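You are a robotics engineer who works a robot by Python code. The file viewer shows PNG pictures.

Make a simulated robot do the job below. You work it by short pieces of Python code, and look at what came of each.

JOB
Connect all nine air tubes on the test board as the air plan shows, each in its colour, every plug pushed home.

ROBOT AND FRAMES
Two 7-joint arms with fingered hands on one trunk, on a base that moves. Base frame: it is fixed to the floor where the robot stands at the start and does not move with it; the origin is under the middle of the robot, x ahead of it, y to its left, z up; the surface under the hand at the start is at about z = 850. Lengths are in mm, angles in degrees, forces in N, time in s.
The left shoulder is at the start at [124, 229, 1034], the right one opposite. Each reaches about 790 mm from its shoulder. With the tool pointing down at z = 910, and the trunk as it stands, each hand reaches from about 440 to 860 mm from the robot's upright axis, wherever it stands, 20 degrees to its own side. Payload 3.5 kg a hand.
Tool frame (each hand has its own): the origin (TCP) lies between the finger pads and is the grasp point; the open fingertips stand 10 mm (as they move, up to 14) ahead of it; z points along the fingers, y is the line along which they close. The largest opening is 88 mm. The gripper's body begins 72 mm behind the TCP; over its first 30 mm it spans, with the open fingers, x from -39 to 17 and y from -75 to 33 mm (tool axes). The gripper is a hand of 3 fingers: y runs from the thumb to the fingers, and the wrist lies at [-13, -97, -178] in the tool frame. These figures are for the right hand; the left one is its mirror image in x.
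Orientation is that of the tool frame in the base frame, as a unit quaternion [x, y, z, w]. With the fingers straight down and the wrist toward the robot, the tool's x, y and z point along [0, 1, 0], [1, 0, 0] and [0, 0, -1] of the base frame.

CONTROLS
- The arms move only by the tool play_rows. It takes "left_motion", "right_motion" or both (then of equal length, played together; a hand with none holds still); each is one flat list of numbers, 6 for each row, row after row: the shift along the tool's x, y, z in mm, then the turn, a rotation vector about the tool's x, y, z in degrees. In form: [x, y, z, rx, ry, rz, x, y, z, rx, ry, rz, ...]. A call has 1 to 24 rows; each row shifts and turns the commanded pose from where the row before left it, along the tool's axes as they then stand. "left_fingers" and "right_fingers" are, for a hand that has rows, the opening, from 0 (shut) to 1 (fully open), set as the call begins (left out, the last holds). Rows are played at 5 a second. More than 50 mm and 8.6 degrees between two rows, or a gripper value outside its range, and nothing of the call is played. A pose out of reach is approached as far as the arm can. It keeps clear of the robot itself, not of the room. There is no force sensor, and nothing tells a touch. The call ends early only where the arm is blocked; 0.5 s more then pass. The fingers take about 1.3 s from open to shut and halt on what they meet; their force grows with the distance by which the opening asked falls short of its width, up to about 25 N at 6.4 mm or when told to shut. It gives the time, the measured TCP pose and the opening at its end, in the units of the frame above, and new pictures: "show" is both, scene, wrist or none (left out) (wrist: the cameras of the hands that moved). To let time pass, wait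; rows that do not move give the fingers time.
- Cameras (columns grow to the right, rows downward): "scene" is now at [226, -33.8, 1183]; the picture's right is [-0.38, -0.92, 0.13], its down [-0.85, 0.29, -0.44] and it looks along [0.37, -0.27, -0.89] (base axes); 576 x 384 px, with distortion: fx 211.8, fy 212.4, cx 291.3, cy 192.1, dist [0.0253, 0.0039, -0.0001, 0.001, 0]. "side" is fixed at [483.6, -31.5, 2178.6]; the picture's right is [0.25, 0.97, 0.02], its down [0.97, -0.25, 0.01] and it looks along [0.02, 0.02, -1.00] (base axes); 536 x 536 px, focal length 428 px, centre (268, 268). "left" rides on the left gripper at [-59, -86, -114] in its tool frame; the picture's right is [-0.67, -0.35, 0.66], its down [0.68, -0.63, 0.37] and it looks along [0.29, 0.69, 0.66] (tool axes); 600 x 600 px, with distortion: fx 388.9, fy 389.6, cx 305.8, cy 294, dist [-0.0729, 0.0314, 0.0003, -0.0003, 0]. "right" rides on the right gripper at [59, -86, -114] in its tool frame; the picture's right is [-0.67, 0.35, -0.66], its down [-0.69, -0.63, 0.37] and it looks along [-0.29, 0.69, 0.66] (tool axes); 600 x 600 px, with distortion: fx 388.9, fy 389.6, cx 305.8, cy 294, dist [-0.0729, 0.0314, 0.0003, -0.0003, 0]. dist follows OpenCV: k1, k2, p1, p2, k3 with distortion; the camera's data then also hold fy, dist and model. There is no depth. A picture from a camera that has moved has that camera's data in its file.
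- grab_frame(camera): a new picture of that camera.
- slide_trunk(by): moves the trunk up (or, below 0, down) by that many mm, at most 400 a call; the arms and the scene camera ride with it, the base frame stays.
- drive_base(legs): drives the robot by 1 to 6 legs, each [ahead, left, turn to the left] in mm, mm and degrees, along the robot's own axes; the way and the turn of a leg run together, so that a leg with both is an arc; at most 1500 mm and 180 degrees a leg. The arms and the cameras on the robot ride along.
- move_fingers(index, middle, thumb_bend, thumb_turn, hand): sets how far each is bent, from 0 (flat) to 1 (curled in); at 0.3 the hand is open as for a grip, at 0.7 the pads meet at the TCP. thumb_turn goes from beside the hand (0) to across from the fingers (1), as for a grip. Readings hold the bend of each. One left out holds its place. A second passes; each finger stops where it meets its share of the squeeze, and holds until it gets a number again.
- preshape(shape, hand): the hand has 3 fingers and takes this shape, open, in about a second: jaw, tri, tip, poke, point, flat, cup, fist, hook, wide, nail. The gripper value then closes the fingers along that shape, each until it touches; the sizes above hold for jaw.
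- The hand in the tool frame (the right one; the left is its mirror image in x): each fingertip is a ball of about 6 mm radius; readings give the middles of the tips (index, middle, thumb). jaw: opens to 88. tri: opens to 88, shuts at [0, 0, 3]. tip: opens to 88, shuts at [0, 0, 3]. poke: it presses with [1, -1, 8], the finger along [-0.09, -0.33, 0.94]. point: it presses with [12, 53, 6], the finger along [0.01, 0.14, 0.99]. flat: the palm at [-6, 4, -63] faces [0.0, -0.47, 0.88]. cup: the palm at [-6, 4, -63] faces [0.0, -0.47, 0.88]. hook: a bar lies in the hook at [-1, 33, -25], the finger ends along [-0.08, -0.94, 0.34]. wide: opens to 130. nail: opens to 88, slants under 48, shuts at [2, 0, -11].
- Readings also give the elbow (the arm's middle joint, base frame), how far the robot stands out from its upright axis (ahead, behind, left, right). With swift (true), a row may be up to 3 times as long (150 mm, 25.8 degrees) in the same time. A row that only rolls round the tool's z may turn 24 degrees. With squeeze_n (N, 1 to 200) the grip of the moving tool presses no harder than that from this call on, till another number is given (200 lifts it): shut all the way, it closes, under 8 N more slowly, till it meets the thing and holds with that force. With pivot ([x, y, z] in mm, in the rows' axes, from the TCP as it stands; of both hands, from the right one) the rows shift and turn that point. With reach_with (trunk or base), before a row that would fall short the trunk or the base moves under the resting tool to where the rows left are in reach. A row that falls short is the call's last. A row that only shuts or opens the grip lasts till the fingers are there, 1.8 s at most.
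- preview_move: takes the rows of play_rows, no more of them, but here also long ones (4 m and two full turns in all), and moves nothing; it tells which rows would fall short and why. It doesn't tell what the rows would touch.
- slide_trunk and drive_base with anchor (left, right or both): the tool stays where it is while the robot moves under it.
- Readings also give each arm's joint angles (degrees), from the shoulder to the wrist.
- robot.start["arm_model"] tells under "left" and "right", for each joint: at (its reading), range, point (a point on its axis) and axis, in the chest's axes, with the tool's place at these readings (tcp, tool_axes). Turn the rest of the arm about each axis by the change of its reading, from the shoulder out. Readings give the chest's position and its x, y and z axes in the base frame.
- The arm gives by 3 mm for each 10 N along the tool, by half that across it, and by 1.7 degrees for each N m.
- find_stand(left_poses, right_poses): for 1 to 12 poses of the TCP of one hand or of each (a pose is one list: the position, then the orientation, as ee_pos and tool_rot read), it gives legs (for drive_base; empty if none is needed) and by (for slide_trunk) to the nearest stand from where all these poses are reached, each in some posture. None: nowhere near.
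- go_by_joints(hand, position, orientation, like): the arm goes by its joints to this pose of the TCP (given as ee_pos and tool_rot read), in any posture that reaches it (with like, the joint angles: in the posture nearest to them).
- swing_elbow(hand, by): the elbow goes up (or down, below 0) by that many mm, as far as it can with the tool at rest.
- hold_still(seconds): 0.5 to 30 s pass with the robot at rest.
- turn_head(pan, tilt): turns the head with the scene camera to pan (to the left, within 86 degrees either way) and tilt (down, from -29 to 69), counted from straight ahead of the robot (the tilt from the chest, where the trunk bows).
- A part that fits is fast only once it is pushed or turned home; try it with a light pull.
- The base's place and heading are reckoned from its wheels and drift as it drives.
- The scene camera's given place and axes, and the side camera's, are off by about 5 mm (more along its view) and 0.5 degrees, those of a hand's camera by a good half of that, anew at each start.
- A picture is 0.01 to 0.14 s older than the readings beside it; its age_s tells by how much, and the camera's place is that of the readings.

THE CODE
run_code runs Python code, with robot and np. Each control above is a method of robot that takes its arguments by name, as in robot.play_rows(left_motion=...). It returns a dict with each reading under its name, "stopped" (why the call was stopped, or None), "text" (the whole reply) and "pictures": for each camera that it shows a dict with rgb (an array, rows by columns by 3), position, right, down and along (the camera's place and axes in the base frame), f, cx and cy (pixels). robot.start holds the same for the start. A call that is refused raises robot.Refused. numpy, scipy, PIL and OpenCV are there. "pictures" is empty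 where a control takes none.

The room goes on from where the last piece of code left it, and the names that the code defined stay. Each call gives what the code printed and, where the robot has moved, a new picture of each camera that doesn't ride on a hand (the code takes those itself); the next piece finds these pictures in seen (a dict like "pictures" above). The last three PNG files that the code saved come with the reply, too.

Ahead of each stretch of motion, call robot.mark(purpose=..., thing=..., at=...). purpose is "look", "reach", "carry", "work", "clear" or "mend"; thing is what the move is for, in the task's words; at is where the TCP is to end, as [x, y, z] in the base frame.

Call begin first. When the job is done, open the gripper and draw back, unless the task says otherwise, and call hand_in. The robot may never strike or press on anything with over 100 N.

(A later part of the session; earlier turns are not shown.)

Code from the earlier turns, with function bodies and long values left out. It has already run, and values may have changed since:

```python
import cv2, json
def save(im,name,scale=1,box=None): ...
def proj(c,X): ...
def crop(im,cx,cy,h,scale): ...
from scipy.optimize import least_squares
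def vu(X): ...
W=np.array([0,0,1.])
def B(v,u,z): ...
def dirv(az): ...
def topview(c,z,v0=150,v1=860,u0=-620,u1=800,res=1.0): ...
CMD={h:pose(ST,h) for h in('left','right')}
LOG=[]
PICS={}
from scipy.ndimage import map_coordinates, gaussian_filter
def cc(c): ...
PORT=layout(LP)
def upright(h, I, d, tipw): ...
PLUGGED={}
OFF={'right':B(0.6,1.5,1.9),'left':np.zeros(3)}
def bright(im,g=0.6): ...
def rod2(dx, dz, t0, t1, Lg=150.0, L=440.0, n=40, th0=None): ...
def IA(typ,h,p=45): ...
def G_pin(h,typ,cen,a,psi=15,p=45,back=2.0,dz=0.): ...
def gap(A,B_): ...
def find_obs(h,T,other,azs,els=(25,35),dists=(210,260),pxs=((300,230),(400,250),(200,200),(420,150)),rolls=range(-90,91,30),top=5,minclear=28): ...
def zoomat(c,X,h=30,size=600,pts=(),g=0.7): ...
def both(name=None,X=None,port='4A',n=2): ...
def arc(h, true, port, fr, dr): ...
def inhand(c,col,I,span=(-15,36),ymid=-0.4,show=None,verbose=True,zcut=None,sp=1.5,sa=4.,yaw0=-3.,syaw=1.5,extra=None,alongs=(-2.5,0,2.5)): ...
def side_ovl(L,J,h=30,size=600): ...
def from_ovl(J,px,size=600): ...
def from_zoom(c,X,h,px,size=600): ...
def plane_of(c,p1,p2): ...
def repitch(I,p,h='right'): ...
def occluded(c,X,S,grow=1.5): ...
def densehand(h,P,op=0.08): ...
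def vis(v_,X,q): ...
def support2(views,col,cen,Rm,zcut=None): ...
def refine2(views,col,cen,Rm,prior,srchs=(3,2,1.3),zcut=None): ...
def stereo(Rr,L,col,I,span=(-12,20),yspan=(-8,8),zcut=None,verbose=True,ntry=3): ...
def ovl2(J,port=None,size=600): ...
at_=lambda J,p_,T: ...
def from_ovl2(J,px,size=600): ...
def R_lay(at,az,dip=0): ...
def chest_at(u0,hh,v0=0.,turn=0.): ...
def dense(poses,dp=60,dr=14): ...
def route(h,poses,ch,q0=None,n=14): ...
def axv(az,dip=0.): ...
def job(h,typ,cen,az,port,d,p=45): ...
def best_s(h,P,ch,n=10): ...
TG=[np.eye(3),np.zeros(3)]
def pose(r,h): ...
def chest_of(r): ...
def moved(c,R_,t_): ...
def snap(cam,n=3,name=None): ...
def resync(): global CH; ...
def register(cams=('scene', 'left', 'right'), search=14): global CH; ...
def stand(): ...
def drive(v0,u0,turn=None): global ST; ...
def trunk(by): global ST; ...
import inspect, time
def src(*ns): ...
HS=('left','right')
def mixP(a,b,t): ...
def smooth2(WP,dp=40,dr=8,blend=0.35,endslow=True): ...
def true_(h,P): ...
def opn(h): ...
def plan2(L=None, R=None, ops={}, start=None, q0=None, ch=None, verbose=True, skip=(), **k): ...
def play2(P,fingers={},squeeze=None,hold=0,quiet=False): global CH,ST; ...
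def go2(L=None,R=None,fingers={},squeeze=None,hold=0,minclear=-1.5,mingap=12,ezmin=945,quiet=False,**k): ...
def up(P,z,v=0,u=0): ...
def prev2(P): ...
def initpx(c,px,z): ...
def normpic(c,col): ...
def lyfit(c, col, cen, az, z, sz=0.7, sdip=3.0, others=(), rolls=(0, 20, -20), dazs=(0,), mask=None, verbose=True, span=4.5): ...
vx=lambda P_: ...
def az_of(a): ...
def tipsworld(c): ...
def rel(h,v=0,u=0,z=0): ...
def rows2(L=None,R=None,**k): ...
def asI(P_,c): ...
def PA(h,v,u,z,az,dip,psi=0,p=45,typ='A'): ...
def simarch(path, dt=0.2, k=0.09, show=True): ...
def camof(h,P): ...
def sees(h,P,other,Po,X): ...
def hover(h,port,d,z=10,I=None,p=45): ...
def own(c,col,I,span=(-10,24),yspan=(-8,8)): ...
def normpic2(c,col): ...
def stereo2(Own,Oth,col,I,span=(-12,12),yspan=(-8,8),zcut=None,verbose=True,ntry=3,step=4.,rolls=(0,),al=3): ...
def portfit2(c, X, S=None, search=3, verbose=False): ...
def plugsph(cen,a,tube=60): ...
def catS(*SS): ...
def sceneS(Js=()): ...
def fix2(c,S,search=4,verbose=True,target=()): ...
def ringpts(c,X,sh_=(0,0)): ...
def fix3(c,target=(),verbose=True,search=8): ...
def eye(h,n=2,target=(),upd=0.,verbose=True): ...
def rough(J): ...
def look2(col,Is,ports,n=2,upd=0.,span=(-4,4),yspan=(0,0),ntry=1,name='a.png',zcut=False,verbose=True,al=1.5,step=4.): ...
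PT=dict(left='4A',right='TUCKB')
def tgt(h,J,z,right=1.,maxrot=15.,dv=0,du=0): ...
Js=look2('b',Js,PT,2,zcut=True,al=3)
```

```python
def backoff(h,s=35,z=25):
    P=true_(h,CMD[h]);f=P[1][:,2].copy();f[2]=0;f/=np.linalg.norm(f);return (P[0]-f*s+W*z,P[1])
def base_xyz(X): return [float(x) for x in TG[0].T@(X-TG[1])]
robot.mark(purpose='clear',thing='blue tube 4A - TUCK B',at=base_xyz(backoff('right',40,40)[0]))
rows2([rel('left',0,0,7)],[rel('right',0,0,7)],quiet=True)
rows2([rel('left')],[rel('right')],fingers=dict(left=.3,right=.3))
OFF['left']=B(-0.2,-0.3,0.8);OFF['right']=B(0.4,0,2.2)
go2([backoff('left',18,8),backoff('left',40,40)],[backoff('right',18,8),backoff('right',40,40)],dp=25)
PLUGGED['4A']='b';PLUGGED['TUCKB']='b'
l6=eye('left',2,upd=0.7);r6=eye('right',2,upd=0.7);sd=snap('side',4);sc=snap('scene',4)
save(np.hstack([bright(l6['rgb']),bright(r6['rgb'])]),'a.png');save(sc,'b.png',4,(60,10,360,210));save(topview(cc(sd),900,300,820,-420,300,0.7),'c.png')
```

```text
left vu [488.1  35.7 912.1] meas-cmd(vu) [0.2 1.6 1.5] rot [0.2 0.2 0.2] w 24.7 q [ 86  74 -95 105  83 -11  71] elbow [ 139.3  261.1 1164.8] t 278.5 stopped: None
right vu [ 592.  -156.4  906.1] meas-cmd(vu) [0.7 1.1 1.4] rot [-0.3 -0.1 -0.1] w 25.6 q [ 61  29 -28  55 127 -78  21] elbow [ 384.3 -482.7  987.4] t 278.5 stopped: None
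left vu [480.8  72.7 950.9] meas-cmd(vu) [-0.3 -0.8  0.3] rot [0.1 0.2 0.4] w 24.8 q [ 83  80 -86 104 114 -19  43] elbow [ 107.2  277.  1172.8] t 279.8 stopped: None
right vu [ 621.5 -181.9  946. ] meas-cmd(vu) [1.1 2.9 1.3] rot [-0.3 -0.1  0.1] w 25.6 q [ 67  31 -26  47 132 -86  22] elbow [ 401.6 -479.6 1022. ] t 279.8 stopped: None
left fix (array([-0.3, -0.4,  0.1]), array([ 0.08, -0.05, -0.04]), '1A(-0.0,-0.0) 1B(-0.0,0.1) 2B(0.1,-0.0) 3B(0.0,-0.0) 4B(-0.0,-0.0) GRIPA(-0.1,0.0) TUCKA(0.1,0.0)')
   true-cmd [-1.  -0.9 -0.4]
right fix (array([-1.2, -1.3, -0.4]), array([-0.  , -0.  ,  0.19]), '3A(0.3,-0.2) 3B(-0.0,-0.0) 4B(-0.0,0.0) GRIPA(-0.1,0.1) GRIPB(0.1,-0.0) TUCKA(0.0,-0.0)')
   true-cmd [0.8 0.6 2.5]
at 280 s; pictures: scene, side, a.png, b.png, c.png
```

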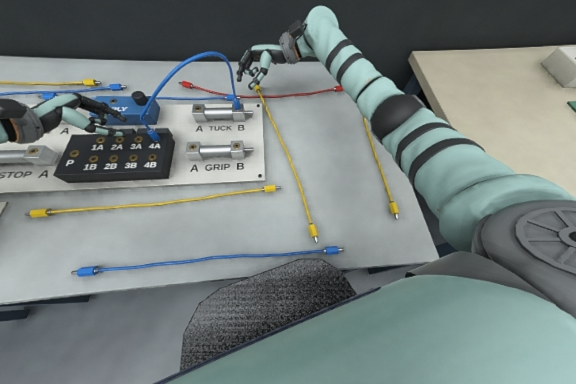

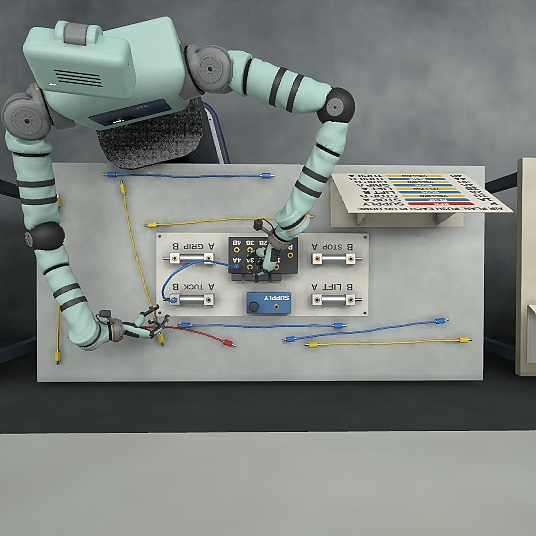

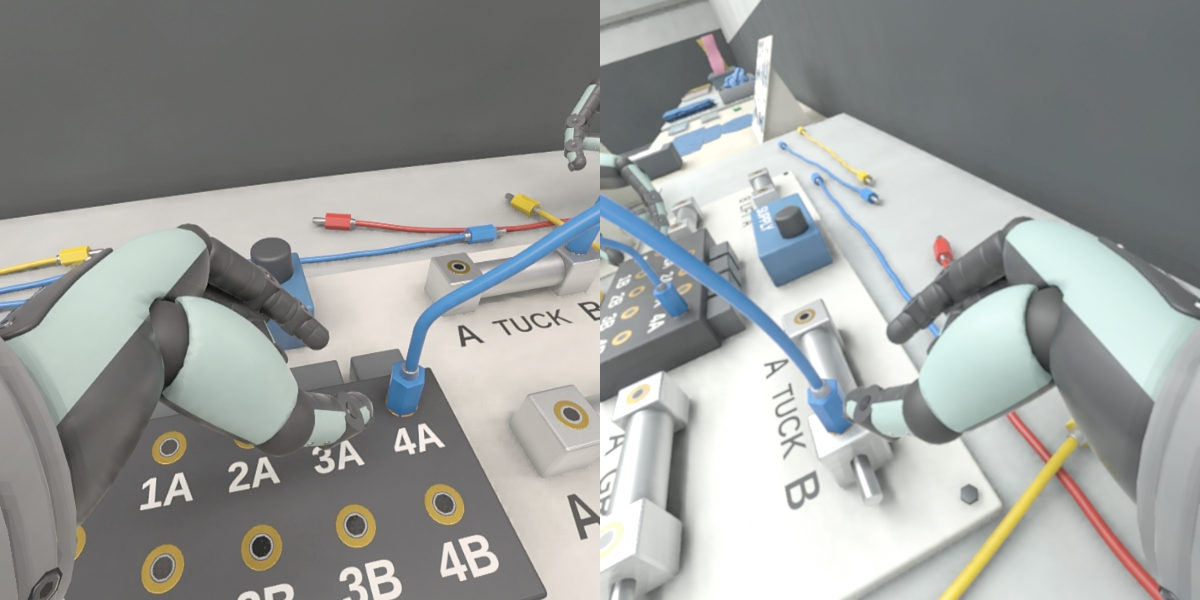

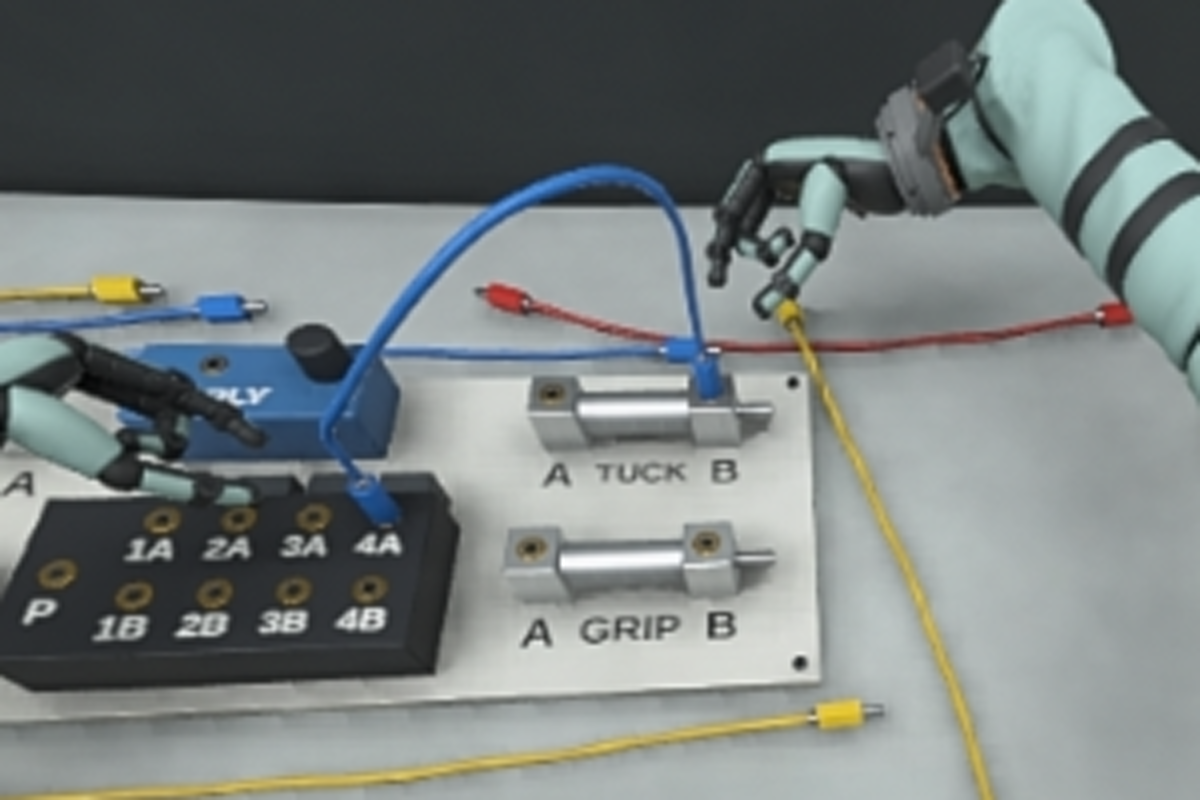

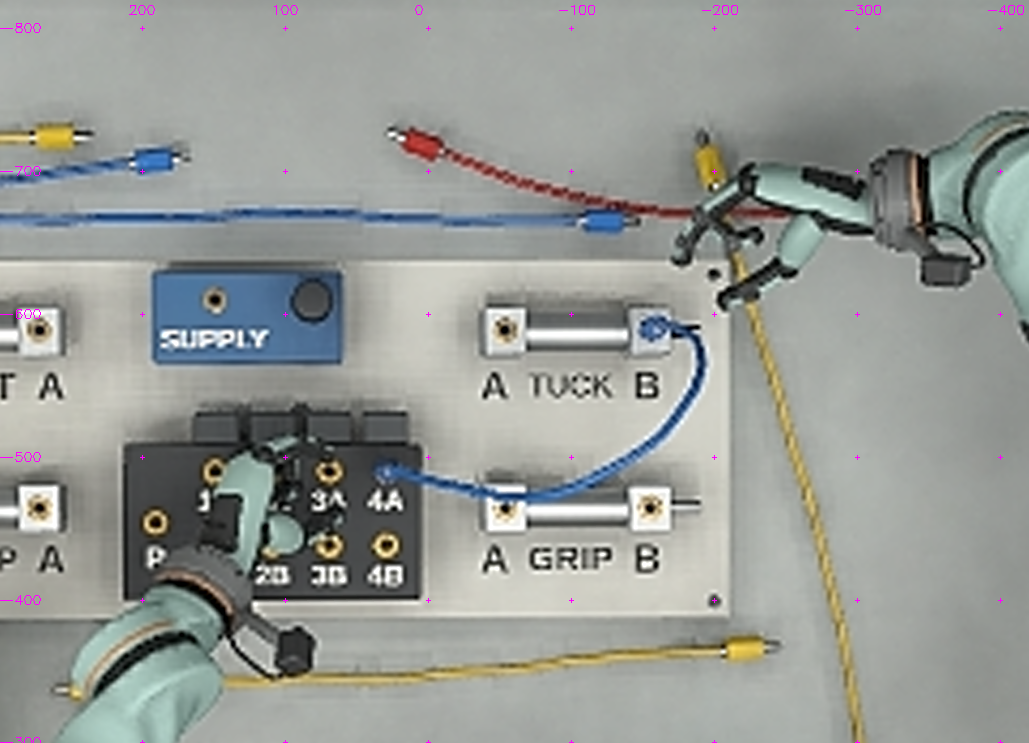

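```python
from scipy.interpolate import BSpline
from scipy import ndimage as ndi
ARCH={}
_kn=np.r_[[0]*4,np.linspace(0,1,7)[1:-1],[1]*4];_tt=np.linspace(0,1,45);_BM=BSpline.design_matrix(_tt,_kn,3).toarray()
_TAB={}
def archshape(span):
    s=int(round(span/15)*15)
    if s not in _TAB: r_=rod2(max(s,30),0,90,-90);_TAB[s]=(np.r_[0,r_['x']]/max(s,30),np.r_[18,r_['z']])
    return _TAB[s]
def archpts(A,B_,lean_=0.,shift=0.):
    # A,B_: plug centres, both upright
    d=B_-A;x,z=archshape(np.hypot(*d[:2]));n=np.cross(W,d);n/=np.linalg.norm(n);w=(z-18)/(z.max()-18)
    return A+x[:,None]*d+z[:,None]*W+(w**1.6)[:,None]*(lean_*n+shift*d/np.linalg.norm(d))
def dtmap(c,col):
    if '_dt'+col not in c:
        im=np.array(c['rgb']).astype(np.float32);r,g,b=im[...,0],im[...,1],im[...,2]
        ch={'y':np.minimum(r,g)-b,'b':b-r,'r':r-np.maximum(g,b)}[col];m=ch>{'y':42,'b':42,'r':45}[col]
        c['_dt'+col]=ndi.gaussian_filter(ndi.distance_transform_edt(~m)-ndi.distance_transform_edt(m)*0.7,0.7)
    return c['_dt'+col]
def fitarch(a,b,col,views,init=None):
    A,B_=PORT[a]+W*13,PORT[b]+W*13;ks=[cc(c) for c in views];dts=[dtmap(c,col) for c in views]
    def full(x): x=x.reshape(-1,3);return np.vstack([A+W*18,A+W*42,x,B_+W*42,B_+W*18])
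    def res(x,cap):
        X=_BM@full(x);o=[]
        for k,dt in zip(ks,dts):
            q=proj(k,X);ok=(q[:,0]>1)&(q[:,1]>1)&(q[:,0]<dt.shape[1]-2)&(q[:,1]<dt.shape[0]-2)&((X-k['position'])@k['along']>40);mm=np.linalg.norm(X-k['position'],axis=1)/k['f']
            d=np.clip(map_coordinates(dt,[q[:,1],q[:,0]],order=1,mode='nearest')*mm+2,0,None);o.append(np.where(ok,cap*np.tanh(d/cap),cap*0.5)/2)
        sl=np.linalg.norm(np.diff(X,axis=0),axis=1);return np.concatenate(o+[(sl-10)/2,[(sl.sum()-440)/2],np.diff(X,2,axis=0).ravel()*1.5])
    def ctrl(X): X=np.array([np.interp(_tt,np.linspace(0,1,len(X)),X[:,j]) for j in range(3)]).T;return np.linalg.lstsq(_BM,X,rcond=None)[0][2:-2].ravel()
    C=[ctrl(archpts(A,B_,l_,s_)) for l_ in range(-120,121,20) for s_ in(-60,-30,0,30,60)]+([ctrl(init)] if init is not None else [])
    C.sort(key=lambda x:np.sum(res(x,25)[:45*len(ks)]**2));best=None
    for x in C[:4]+([ctrl(init)] if init is not None else []):
        for cap in(30,10): s=least_squares(res,x,args=(cap,),max_nfev=15,diff_step=None,x_scale=5.);x=s.x
        if best is None or s.cost<best.cost: best=s
    X=_BM@full(best.x);ARCH[a+'-'+b]=dict(X=X,col=col,a=a,b=b);print(a,b,'cost %.0f apex'%best.cost,vu(X[X[:,2].argmax()]));return X
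def showarch(views,name='c.png',size=700):
    ims=[]
    for c in views:
        k=cc(c);Q=np.vstack([proj(k,np.array([B(v_,u_,z_) for v_ in(400,640) for u_ in(-220,440) for z_ in(890,1090)]))]) if c['cam']=='side' else np.vstack([proj(k,A_['X']) for A_ in ARCH.values()])
        lo,hi=Q.min(0)-15,Q.max(0)+15;ctr=(lo+hi)/2;h=(hi-lo).max()/2;s=size/2/h;im=cv2.resize(crop(c,ctr[0],ctr[1],h,s),(size,size))
        for A_ in ARCH.values():
            for q in proj(k,A_['X']): cv2.circle(im,tuple(int(x) for x in (q-ctr+h)*s),2,(255,0,255),-1)
        ims.append(im)
    save(np.hstack(ims),name)
t0=time.time();X=fitarch('4A','TUCKB','b',[sd,sc,l6,r6]);print(time.time()-t0);print(np.array([vu(x) for x in X[::4]]).round().tolist());showarch([sd,sc])
save(topview(cc(sd),858,150,860,-620,800,1.0),'a.png')
```

```text
4A TUCKB cost 234 apex [ 508.8 -124.4 1080.1]
0.8427612781524658
[[490.0, 30.0, 928.0], [487.0, 22.0, 965.0], [481.0, 1.0, 998.0], [474.0, -28.0, 1027.0], [474.0, -61.0, 1053.0], [487.0, -94.0, 1073.0], [509.0, -124.0, 1080.0], [535.0, -148.0, 1069.0], [558.0, -159.0, 1043.0], [575.0, -160.0, 1006.0], [586.0, -158.0, 966.0], [589.0, -156.0, 926.0]]
at 280 s; pictures: c.png, a.png
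```

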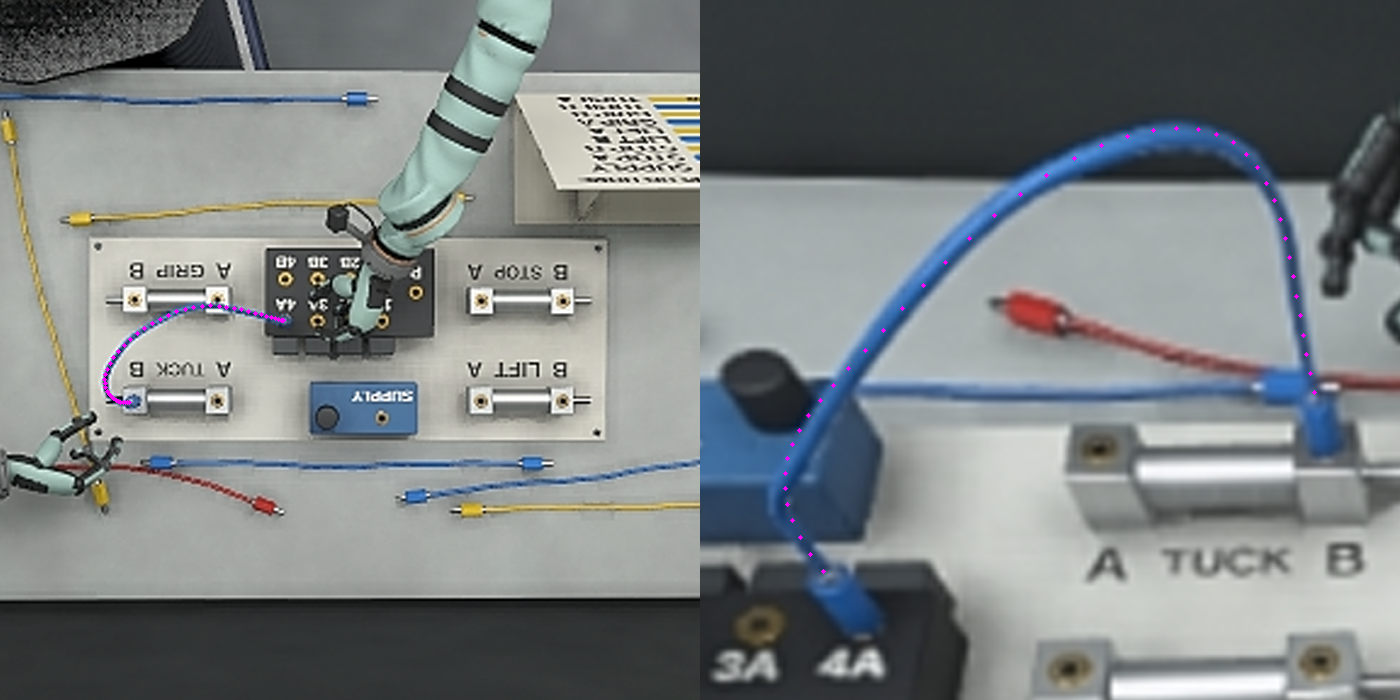

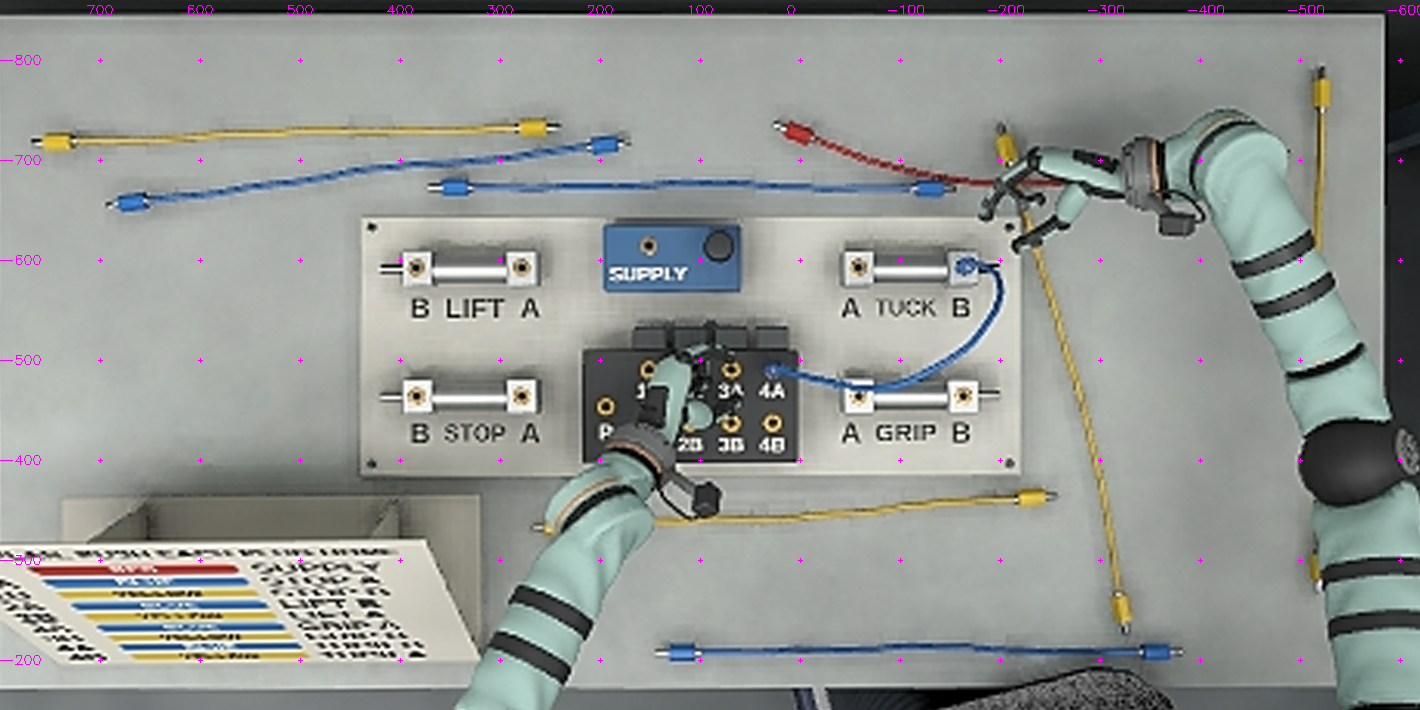

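```python
def ang(a): return (a+180)%360-180
def carry(pl,typ,vias,ports,ds,p=47,psi=(9,9),zl=95,shift=(0,0),turn=0.):
    # pl: {hand:(centre,stem az)}; vias: list of {hand:(v,u,z,d)}; gives each hand's poses from the grasp to the hover
    cL,cR=pl['left'][0],pl['right'][0];mid=(cL+cR)/2;az0=az_of(cL-cR);out={}
    for i,h in enumerate(HS):
        c,az=pl[h];sg=1 if h=='left' else -1;G=G_pin(h,typ[h],c,axv(az),psi[i],45,2,0.3);w=[G,up(G,18)]
        for span,z,dip,f in((458,0.6*zl,27,0.4),(436,zl,57,1.0)):
            a_=az0+turn*f+(0 if h=='left' else 180);X=mid+B(*shift,0)*f+dirv(a_)*span/2;X[2]=858.4+z
            w.append(G_pin(h,typ[h],X,axv(a_+ang(az-a_)*(1-f)*0.6,dip),0,p,2,0))
        for vi in vias: v_,u_,z_,d_=vi[h][:4];w.append(G_pin(h,typ[h],B(v_,u_,z_),axv(d_+180,vi[h][4] if len(vi[h])>4 else 90),0,p,2,0))
        w.append(upright(h,IA(typ[h],h,p),ds[h],PORT[ports[h]]+W*8));out[h]=w
    return out
def archclear(S,skip=()):
    o=[(float((np.linalg.norm(S[0][:,None]-A_['X'][None],axis=2)-S[1][:,None]).min()-3),k_) for k_,A_ in ARCH.items() if k_ not in skip];return min(o) if o else (999,'')
def rate(w,ch,q0={},n=14,extra=None):
    o={}
    for h in w:
        ps=[up(w[h][0],40)]+w[h]+[up(w[h][-1],-22)];r_=route(h,ps,ch,q0.get(h),n);o[h]=r_
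    return o
def brief(r_): return 'none' if r_ is None else 's%d mg%d ez%d card%d self%d err%.0f'%(r_['s'],r_['mg'],r_['ez'],r_['card'],r_['self'],r_['err'])
pl=dict(left=(B(247,-318,858.4),190),right=(B(712,-206,858.4),15))
t0=time.time()
for tL,dL in(('B',-20),('A',-47)):
    w=carry(pl,dict(left=tL,right='A'),[dict(left=(370,-150,1000,-5),right=(660,-130,1000,178)),dict(left=(425,10,975,dL),right=(610,-60,975,169))],dict(left='4B',right='TUCKA'),dict(left=dL,right=165),turn=-5)
    for v0,u0,tn,hh in((-12,-252,14,105),(-12,-330,14,105),(-12,-400,14,105),(-12,-330,0,105),(-60,-330,14,50),(-12,-330,14,180)):
        o=rate(w,chest_at(u0,hh,v0,tn));print(tL,(v0,u0,tn,hh),'L',brief(o['left']),'| R',brief(o['right']))
print(time.time()-t0)
```

```text
B (-12, -252, 14, 105) L s4 mg4 ez1137 card80 self4 err2 | R s-1130 mg5 ez1123 card576 self161 err116
B (-12, -330, 14, 105) L s-116 mg4 ez905 card112 self36 err14 | R s-1327 mg4 ez1128 card584 self152 err135
B (-12, -400, 14, 105) L s-184 mg4 ez873 card115 self74 err21 | R s-1403 mg4 ez1052 card608 self146 err143
B (-12, -330, 0, 105) L s-546 mg4 ez862 card107 self58 err57 | R none
B (-60, -330, 14, 50) L s0 mg6 ez939 card106 self36 err0 | R s-1493 mg4 ez1004 card570 self134 err152
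B (-12, -330, 14, 180) L s8 mg8 ez976 card114 self71 err0 | R none
A (-12, -252, 14, 105) L s-793 mg4 ez1072 card128 self-31 err82 | R s-1130 mg5 ez1123 card576 self161 err116
A (-12, -330, 14, 105) L s-289 mg4 ez999 card177 self-33 err31 | R s-1327 mg4 ez1128 card584 self152 err135
A (-12, -400, 14, 105) L s-294 mg4 ez1078 card203 self-43 err32 | R s-1487 mg5 ez1056 card585 self137 err151
A (-12, -330, 0, 105) L s-741 mg4 ez1158 card177 self-45 err77 | R none
A (-60, -330, 14, 50) L s-15 mg4 ez1103 card179 self-4 err4 | R s-1496 mg4 ez1040 card589 self134 err152
A (-12, -330, 14, 180) L s-599 mg4 ez1018 card191 self28 err62 | R none
3.51902174949646
at 280 s; pictures: none, as the robot has not moved
```

```python
def scan(PS,stands,top=12,n=8):
    out=[]
    for st in stands:
        ch=chest_at(st[1],st[3],st[0],st[2]);s={h:best_s(h,P_,ch,n) for h,P_ in PS.items()};out.append((min(min(x) for x in s.values()),st,s))
    out.sort(key=lambda o:-o[0])
    for o in out[:top]: print(o)
    return out
import itertools
w=carry(pl,dict(left='B',right='A'),[dict(left=(380,-130,1000,-5),right=(650,-130,990,135))],dict(left='4B',right='TUCKA'),dict(left=-20,right=160),turn=-5)
t0=time.time()
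stands=list(itertools.product((-12,-70),(-120,-200,-280,-360),(0,15,30,45),(0,60,120,180)))
res_=scan({h:[w[h][0],w[h][3],w[h][4],w[h][5]] for h in HS},stands);print(time.time()-t0)
print('pick');print(sorted([(min(s['left'][:2]+s['right'][:2]),st) for _,st,s in res_])[::-1][:12])
print('insert');print(sorted([(min(s['left'][2:]+s['right'][2:]),st) for _,st,s in res_])[::-1][:12])
```

```text
(16, (-12, -360, 45, 60), {'left': [20, 16, 35, 53], 'right': [40, 45, 27, 27]})
(16, (-12, -360, 45, 120), {'left': [16, 26, 40, 35], 'right': [34, 30, 48, 33]})
(5, (-12, -280, 45, 120), {'left': [5, 7, 37, 49], 'right': [41, 42, 26, 33]})
(-1, (-12, -120, 0, 0), {'left': [20, -1, -1, 10], 'right': [30, -1, 30, -1]})
(-1, (-12, -120, 0, 60), {'left': [32, -1, -1, 7], 'right': [51, -1, -1, -1]})
(-1, (-12, -120, 0, 120), {'left': [31, 16, -1, 15], 'right': [39, -1, -1, -1]})
(-1, (-12, -120, 0, 180), {'left': [16, 33, -1, 26], 'right': [-1, -1, -1, -1]})
(-1, (-12, -120, 15, 0), {'left': [9, -1, -1, 16], 'right': [46, -1, 29, 43]})
(-1, (-12, -120, 15, 60), {'left': [15, -1, 7, 21], 'right': [48, -1, 29, 24]})
(-1, (-12, -120, 15, 120), {'left': [8, -1, 16, 19], 'right': [49, -1, 39, 9]})
(-1, (-12, -120, 15, 180), {'left': [-1, 16, 22, 38], 'right': [46, -1, -1, -1]})
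(-1, (-12, -120, 30, 0), {'left': [4, -1, -1, 15], 'right': [43, 31, 17, 41]})
10.28708529472351
pick
[(16, (-12, -360, 45, 120)), (16, (-12, -360, 45, 60)), (5, (-12, -280, 45, 120)), (-1, (-12, -120, 45, 180)), (-1, (-12, -120, 45, 120)), (-1, (-12, -120, 45, 60)), (-1, (-12, -120, 45, 0)), (-1, (-12, -120, 30, 180)), (-1, (-12, -120, 30, 120)), (-1, (-12, -120, 30, 60)), (-1, (-12, -120, 30, 0)), (-1, (-12, -120, 15, 180))]
insert
[(36, (-12, -200, 45, 180)), (35, (-12, -280, 45, 180)), (34, (-70, -200, 45, 60)), (33, (-12, -120, 30, 180)), (33, (-12, -360, 45, 120)), (32, (-12, -200, 45, 120)), (32, (-70, -200, 45, 120)), (32, (-70, -200, 30, 60)), (30, (-70, -120, 45, 60)), (28, (-70, -280, 45, 60)), (27, (-12, -360, 45, 60)), (26, (-12, -120, 45, 180))]
at 280 s; pictures: none, as the robot has not moved
```

```python
sd=snap('side',4);sc=snap('scene',4)
save(bright(sd['rgb'],0.6),'a.png',2.4,(0,0,536,400))
save(np.vstack([np.hstack([bright(PICS['s1']['rgb'],0.55),bright(sc['rgb'],0.55)]),np.hstack([bright(PICS['s5']['rgb'],0.55),bright(PICS['n5scene']['rgb'],0.55)])]),'b.png',1.3)
print([ (k_,v_) for k_,v_ in robot.start.items() if k_ not in('pictures','text','arm_model')][-8:])
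print(sorted(set(l for t in LOG for l in t.split('\n') if l.startswith('stands out')))[:6])
```

```text
[('right_joint angles', [64.3, 145.6, -3.5, 115.3, 163.6, -91.2, 57.2]), ('right_elbow', [30.2, -433.6, 1219.6]), ('trunk travel left (down, up)', [-105.0, 350.0]), ('robot x, y, heading', [2.3, -6.3, -0.1]), ('stands out', [531.0, 241.0, 361.0, 510.0]), ('chest position', [68.4, -1.6, 1013.8]), ('chest axes', [[0.948, 0.0003, -0.3183], [0.0, 1.0, 0.0009], [0.3183, -0.0009, 0.948]]), ('head pan, tilt', [-23.4, 46.5])]
['stands out: [504.0, 255.0, 505.0, 435.0]', 'stands out: [504.0, 255.0, 520.0, 447.0]', 'stands out: [505.0, 230.0, 507.0, 340.0]', 'stands out: [505.0, 230.0, 507.0, 349.0]', 'stands out: [505.0, 230.0, 507.0, 434.0]', 'stands out: [530.0, 230.0, 356.0, 522.0]']
at 280 s; pictures: a.png, b.png
```

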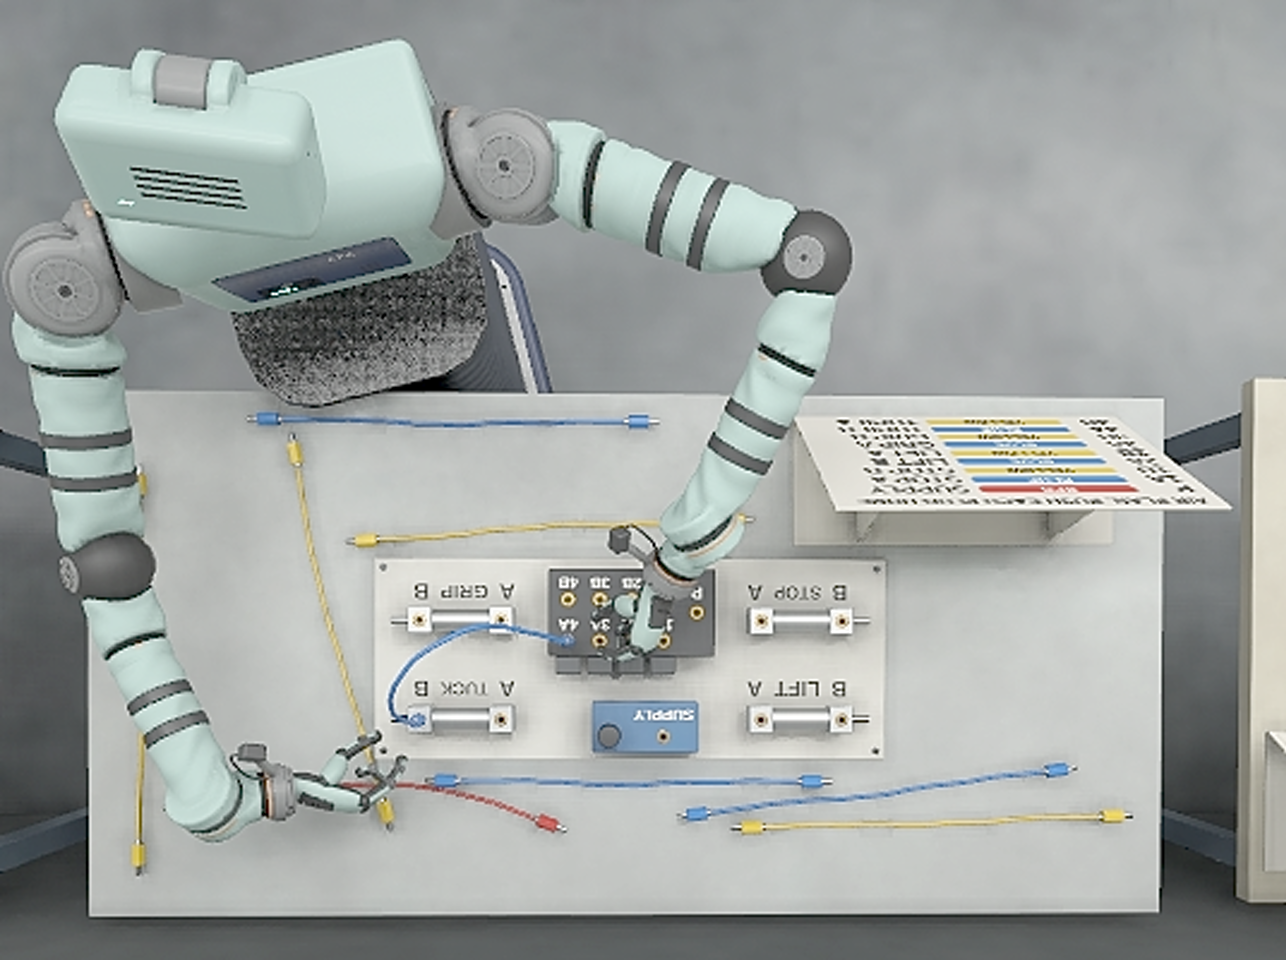

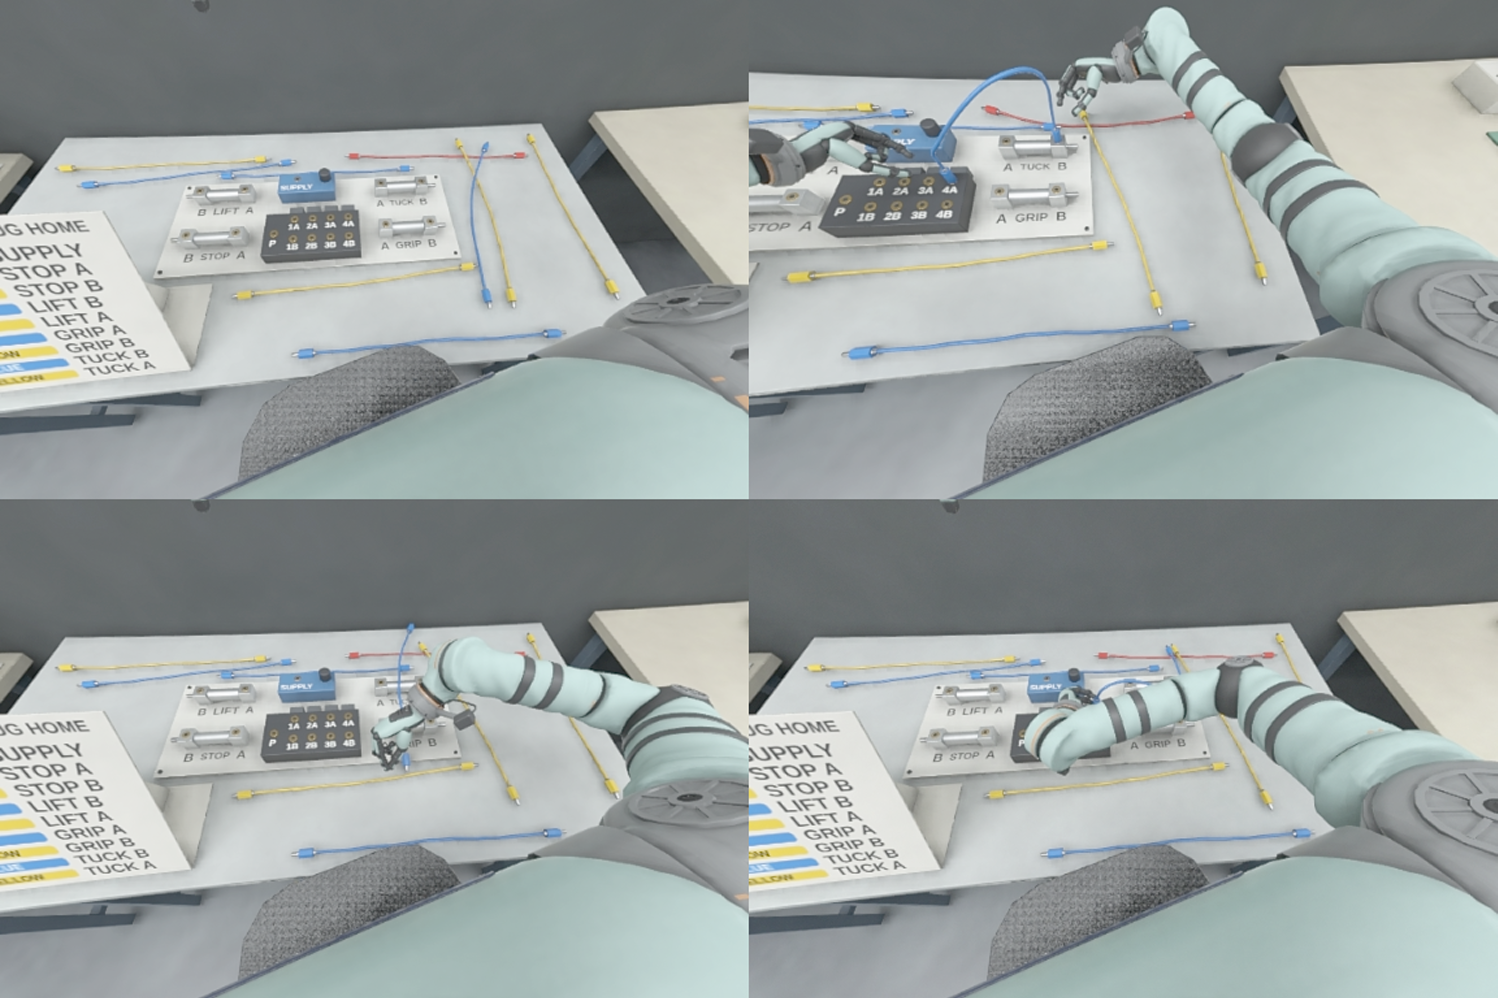

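```python
def floor(c,z,res=3.0): 
    k=cc(c);k=dict(k);k['rgb']=bright(c['rgb'],0.5);return topview(k,z,-400,900,-1300,1300,res)
ims=[floor(PICS['s1'],0),floor(sc,0),floor(sd,0),floor(sd,250)]
save(np.vstack([np.hstack(ims[:2]),np.hstack(ims[2:])]),'a.png')
print([k_ for k_,c in PICS.items() if c.get('cam')in('scene',)])
save(np.hstack([cv2.resize(bright(sc['rgb'],0.5)[230:310,320:460],None,fx=6,fy=6,interpolation=cv2.INTER_CUBIC),cv2.resize(bright(PICS['s1']['rgb'],0.5)[270:350,0:180],None,fx=6,fy=6,interpolation=cv2.INTER_CUBIC)]),'b.png')
```

```text
['s1', 's3', 's4', 's5', 's6', 's7', 's8', 's9', 'n5scene']
at 280 s; pictures: a.png, b.png
```

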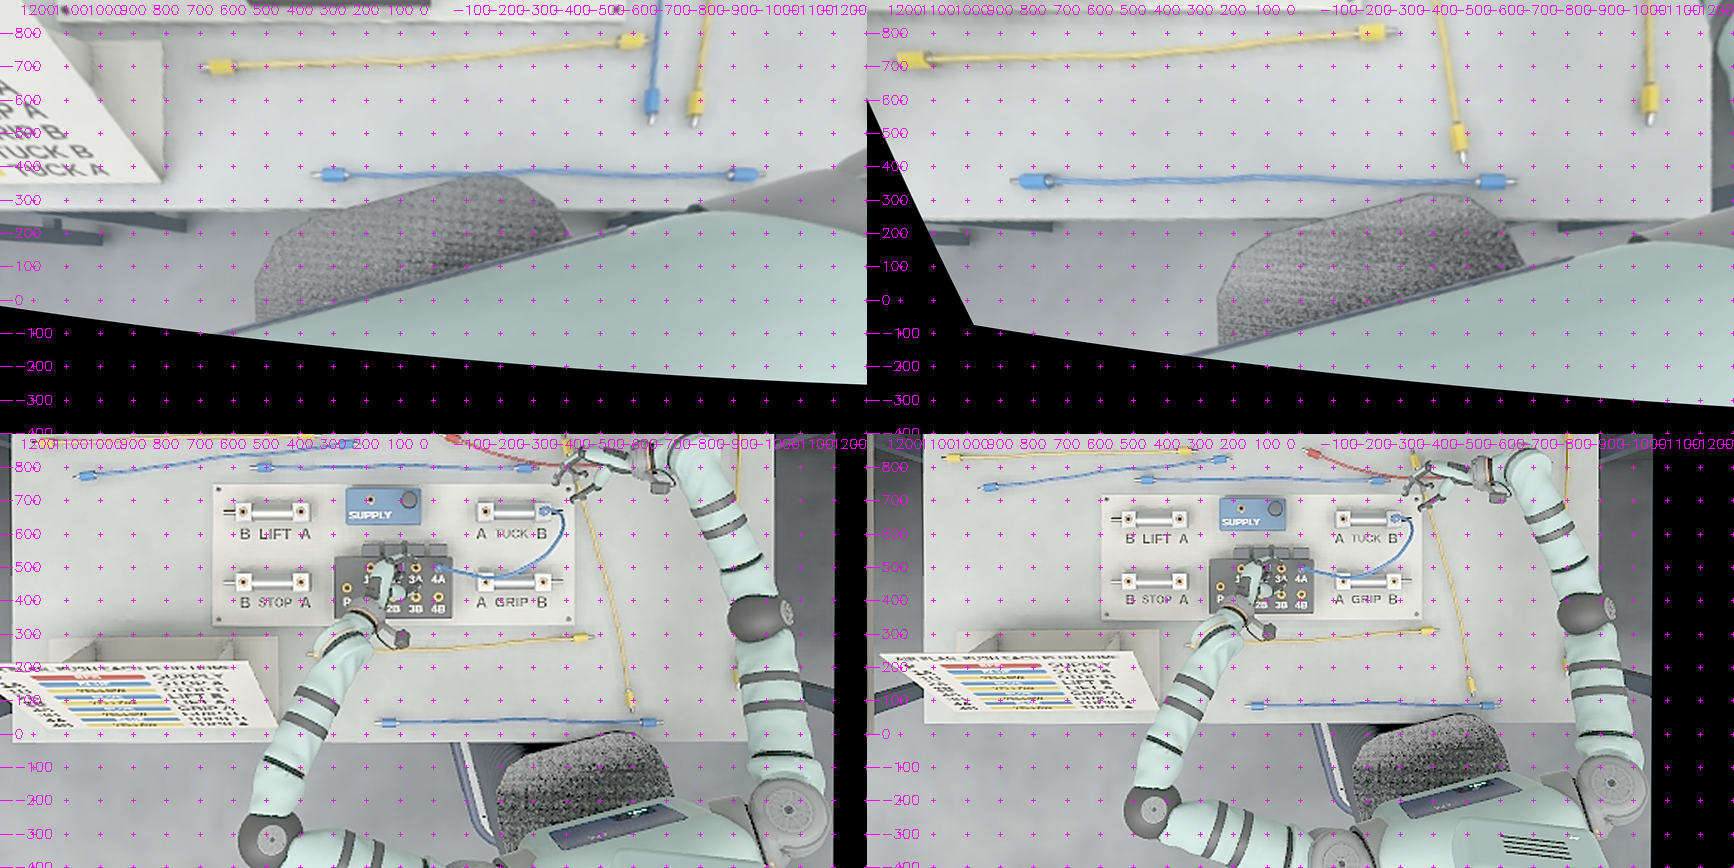

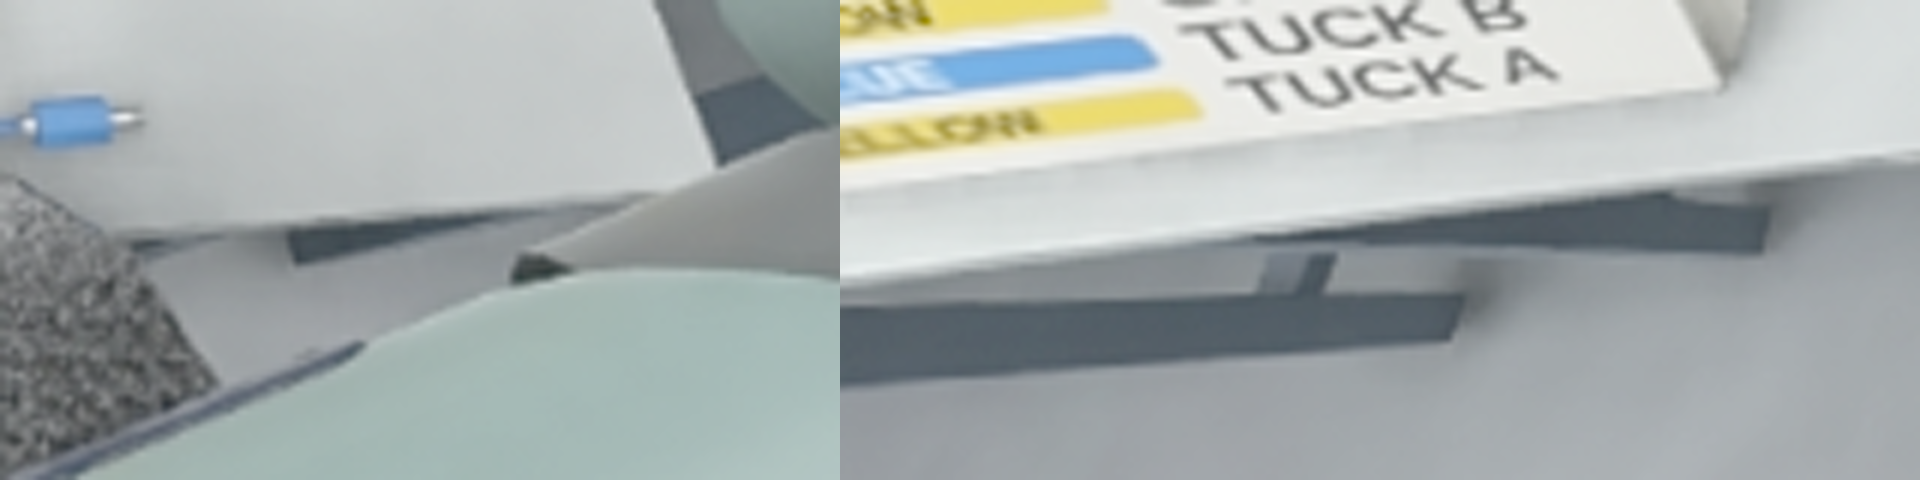

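```python
def legclear(v0,u0,turn):
    poly=np.array([(-240,238),(110,262),(400,335),(505,335),(505,-335),(400,-335),(110,-262),(-240,-238)],np.float32);t=np.radians(turn)
    pts=[(v_,-505) for v_ in range(213,820,20)]+[(213,-545)]+[(v_,725) for v_ in range(213,820,20)]+[(213,765),(200,-820),(170,985)]
    return round(min(-cv2.pointPolygonTest(poly,(float((v_-v0)*np.cos(t)+(u_-u0)*np.sin(t)),float(-(v_-v0)*np.sin(t)+(u_-u0)*np.cos(t))),True) for v_,u_ in pts))
print(legclear(-12,-252,14.5))
stands=[s for s in itertools.product((-35,-85),(-290,-340,-390,-450),(35,45,55,65),(30,80,130)) if legclear(*s[:3])>=25];print(len(stands))
for tL,dL in(('B',-15),('A',-40)):
    w=carry(pl,dict(left=tL,right='A'),[dict(left=(380,-130,1000,dL+10),right=(650,-130,990,150))],dict(left='4B',right='TUCKA'),dict(left=dL,right=163),turn=-5)
    print(tL);res_=scan({h:[w[h][0],w[h][3],w[h][4],w[h][5]] for h in HS},stands,top=8,n=10)
```

```text
27
54
B
(14, (-35, -340, 45, 80), {'left': [14, 28, 41, 37], 'right': [53, 26, 36, 41]})
(5, (-35, -290, 45, 80), {'left': [6, 5, 39, 52], 'right': [48, 34, 30, 36]})
(-1, (-35, -290, 35, 30), {'left': [24, -1, 26, 17], 'right': [49, 21, 33, 35]})
(-1, (-35, -290, 35, 80), {'left': [20, 16, 29, 60], 'right': [53, -1, 38, 33]})
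(-1, (-35, -290, 35, 130), {'left': [11, 29, 34, 62], 'right': [63, -1, 10, -1]})
(-1, (-35, -290, 45, 30), {'left': [12, -1, 36, 25], 'right': [44, 43, 24, 38]})
(-1, (-35, -290, 45, 130), {'left': [-1, 26, 44, 39], 'right': [59, -1, 45, 37]})
(-1, (-35, -290, 55, 30), {'left': [-1, -1, 35, 37], 'right': [35, 45, 34, 14]})
A
(-1, (-35, -290, 35, 30), {'left': [-1, -1, 9, 4], 'right': [49, 20, 28, 39]})
(-1, (-35, -290, 35, 80), {'left': [-1, -1, 17, 33], 'right': [57, -1, 40, 32]})
(-1, (-35, -290, 35, 130), {'left': [-1, -1, 4, 13], 'right': [56, -1, 10, -1]})
(-1, (-35, -290, 45, 30), {'left': [-1, -1, -1, 8], 'right': [41, 42, 35, 37]})
(-1, (-35, -290, 45, 80), {'left': [-1, -1, 11, 12], 'right': [50, 34, 31, 35]})
(-1, (-35, -290, 45, 130), {'left': [-1, -1, 18, 12], 'right': [59, -1, 45, 38]})
(-1, (-35, -290, 55, 30), {'left': [-1, -1, -1, 14], 'right': [41, 47, 32, 38]})
(-1, (-35, -290, 55, 80), {'left': [-1, -1, 10, 43], 'right': [38, 46, 43, 47]})
at 280 s; pictures: none, as the robot has not moved
```

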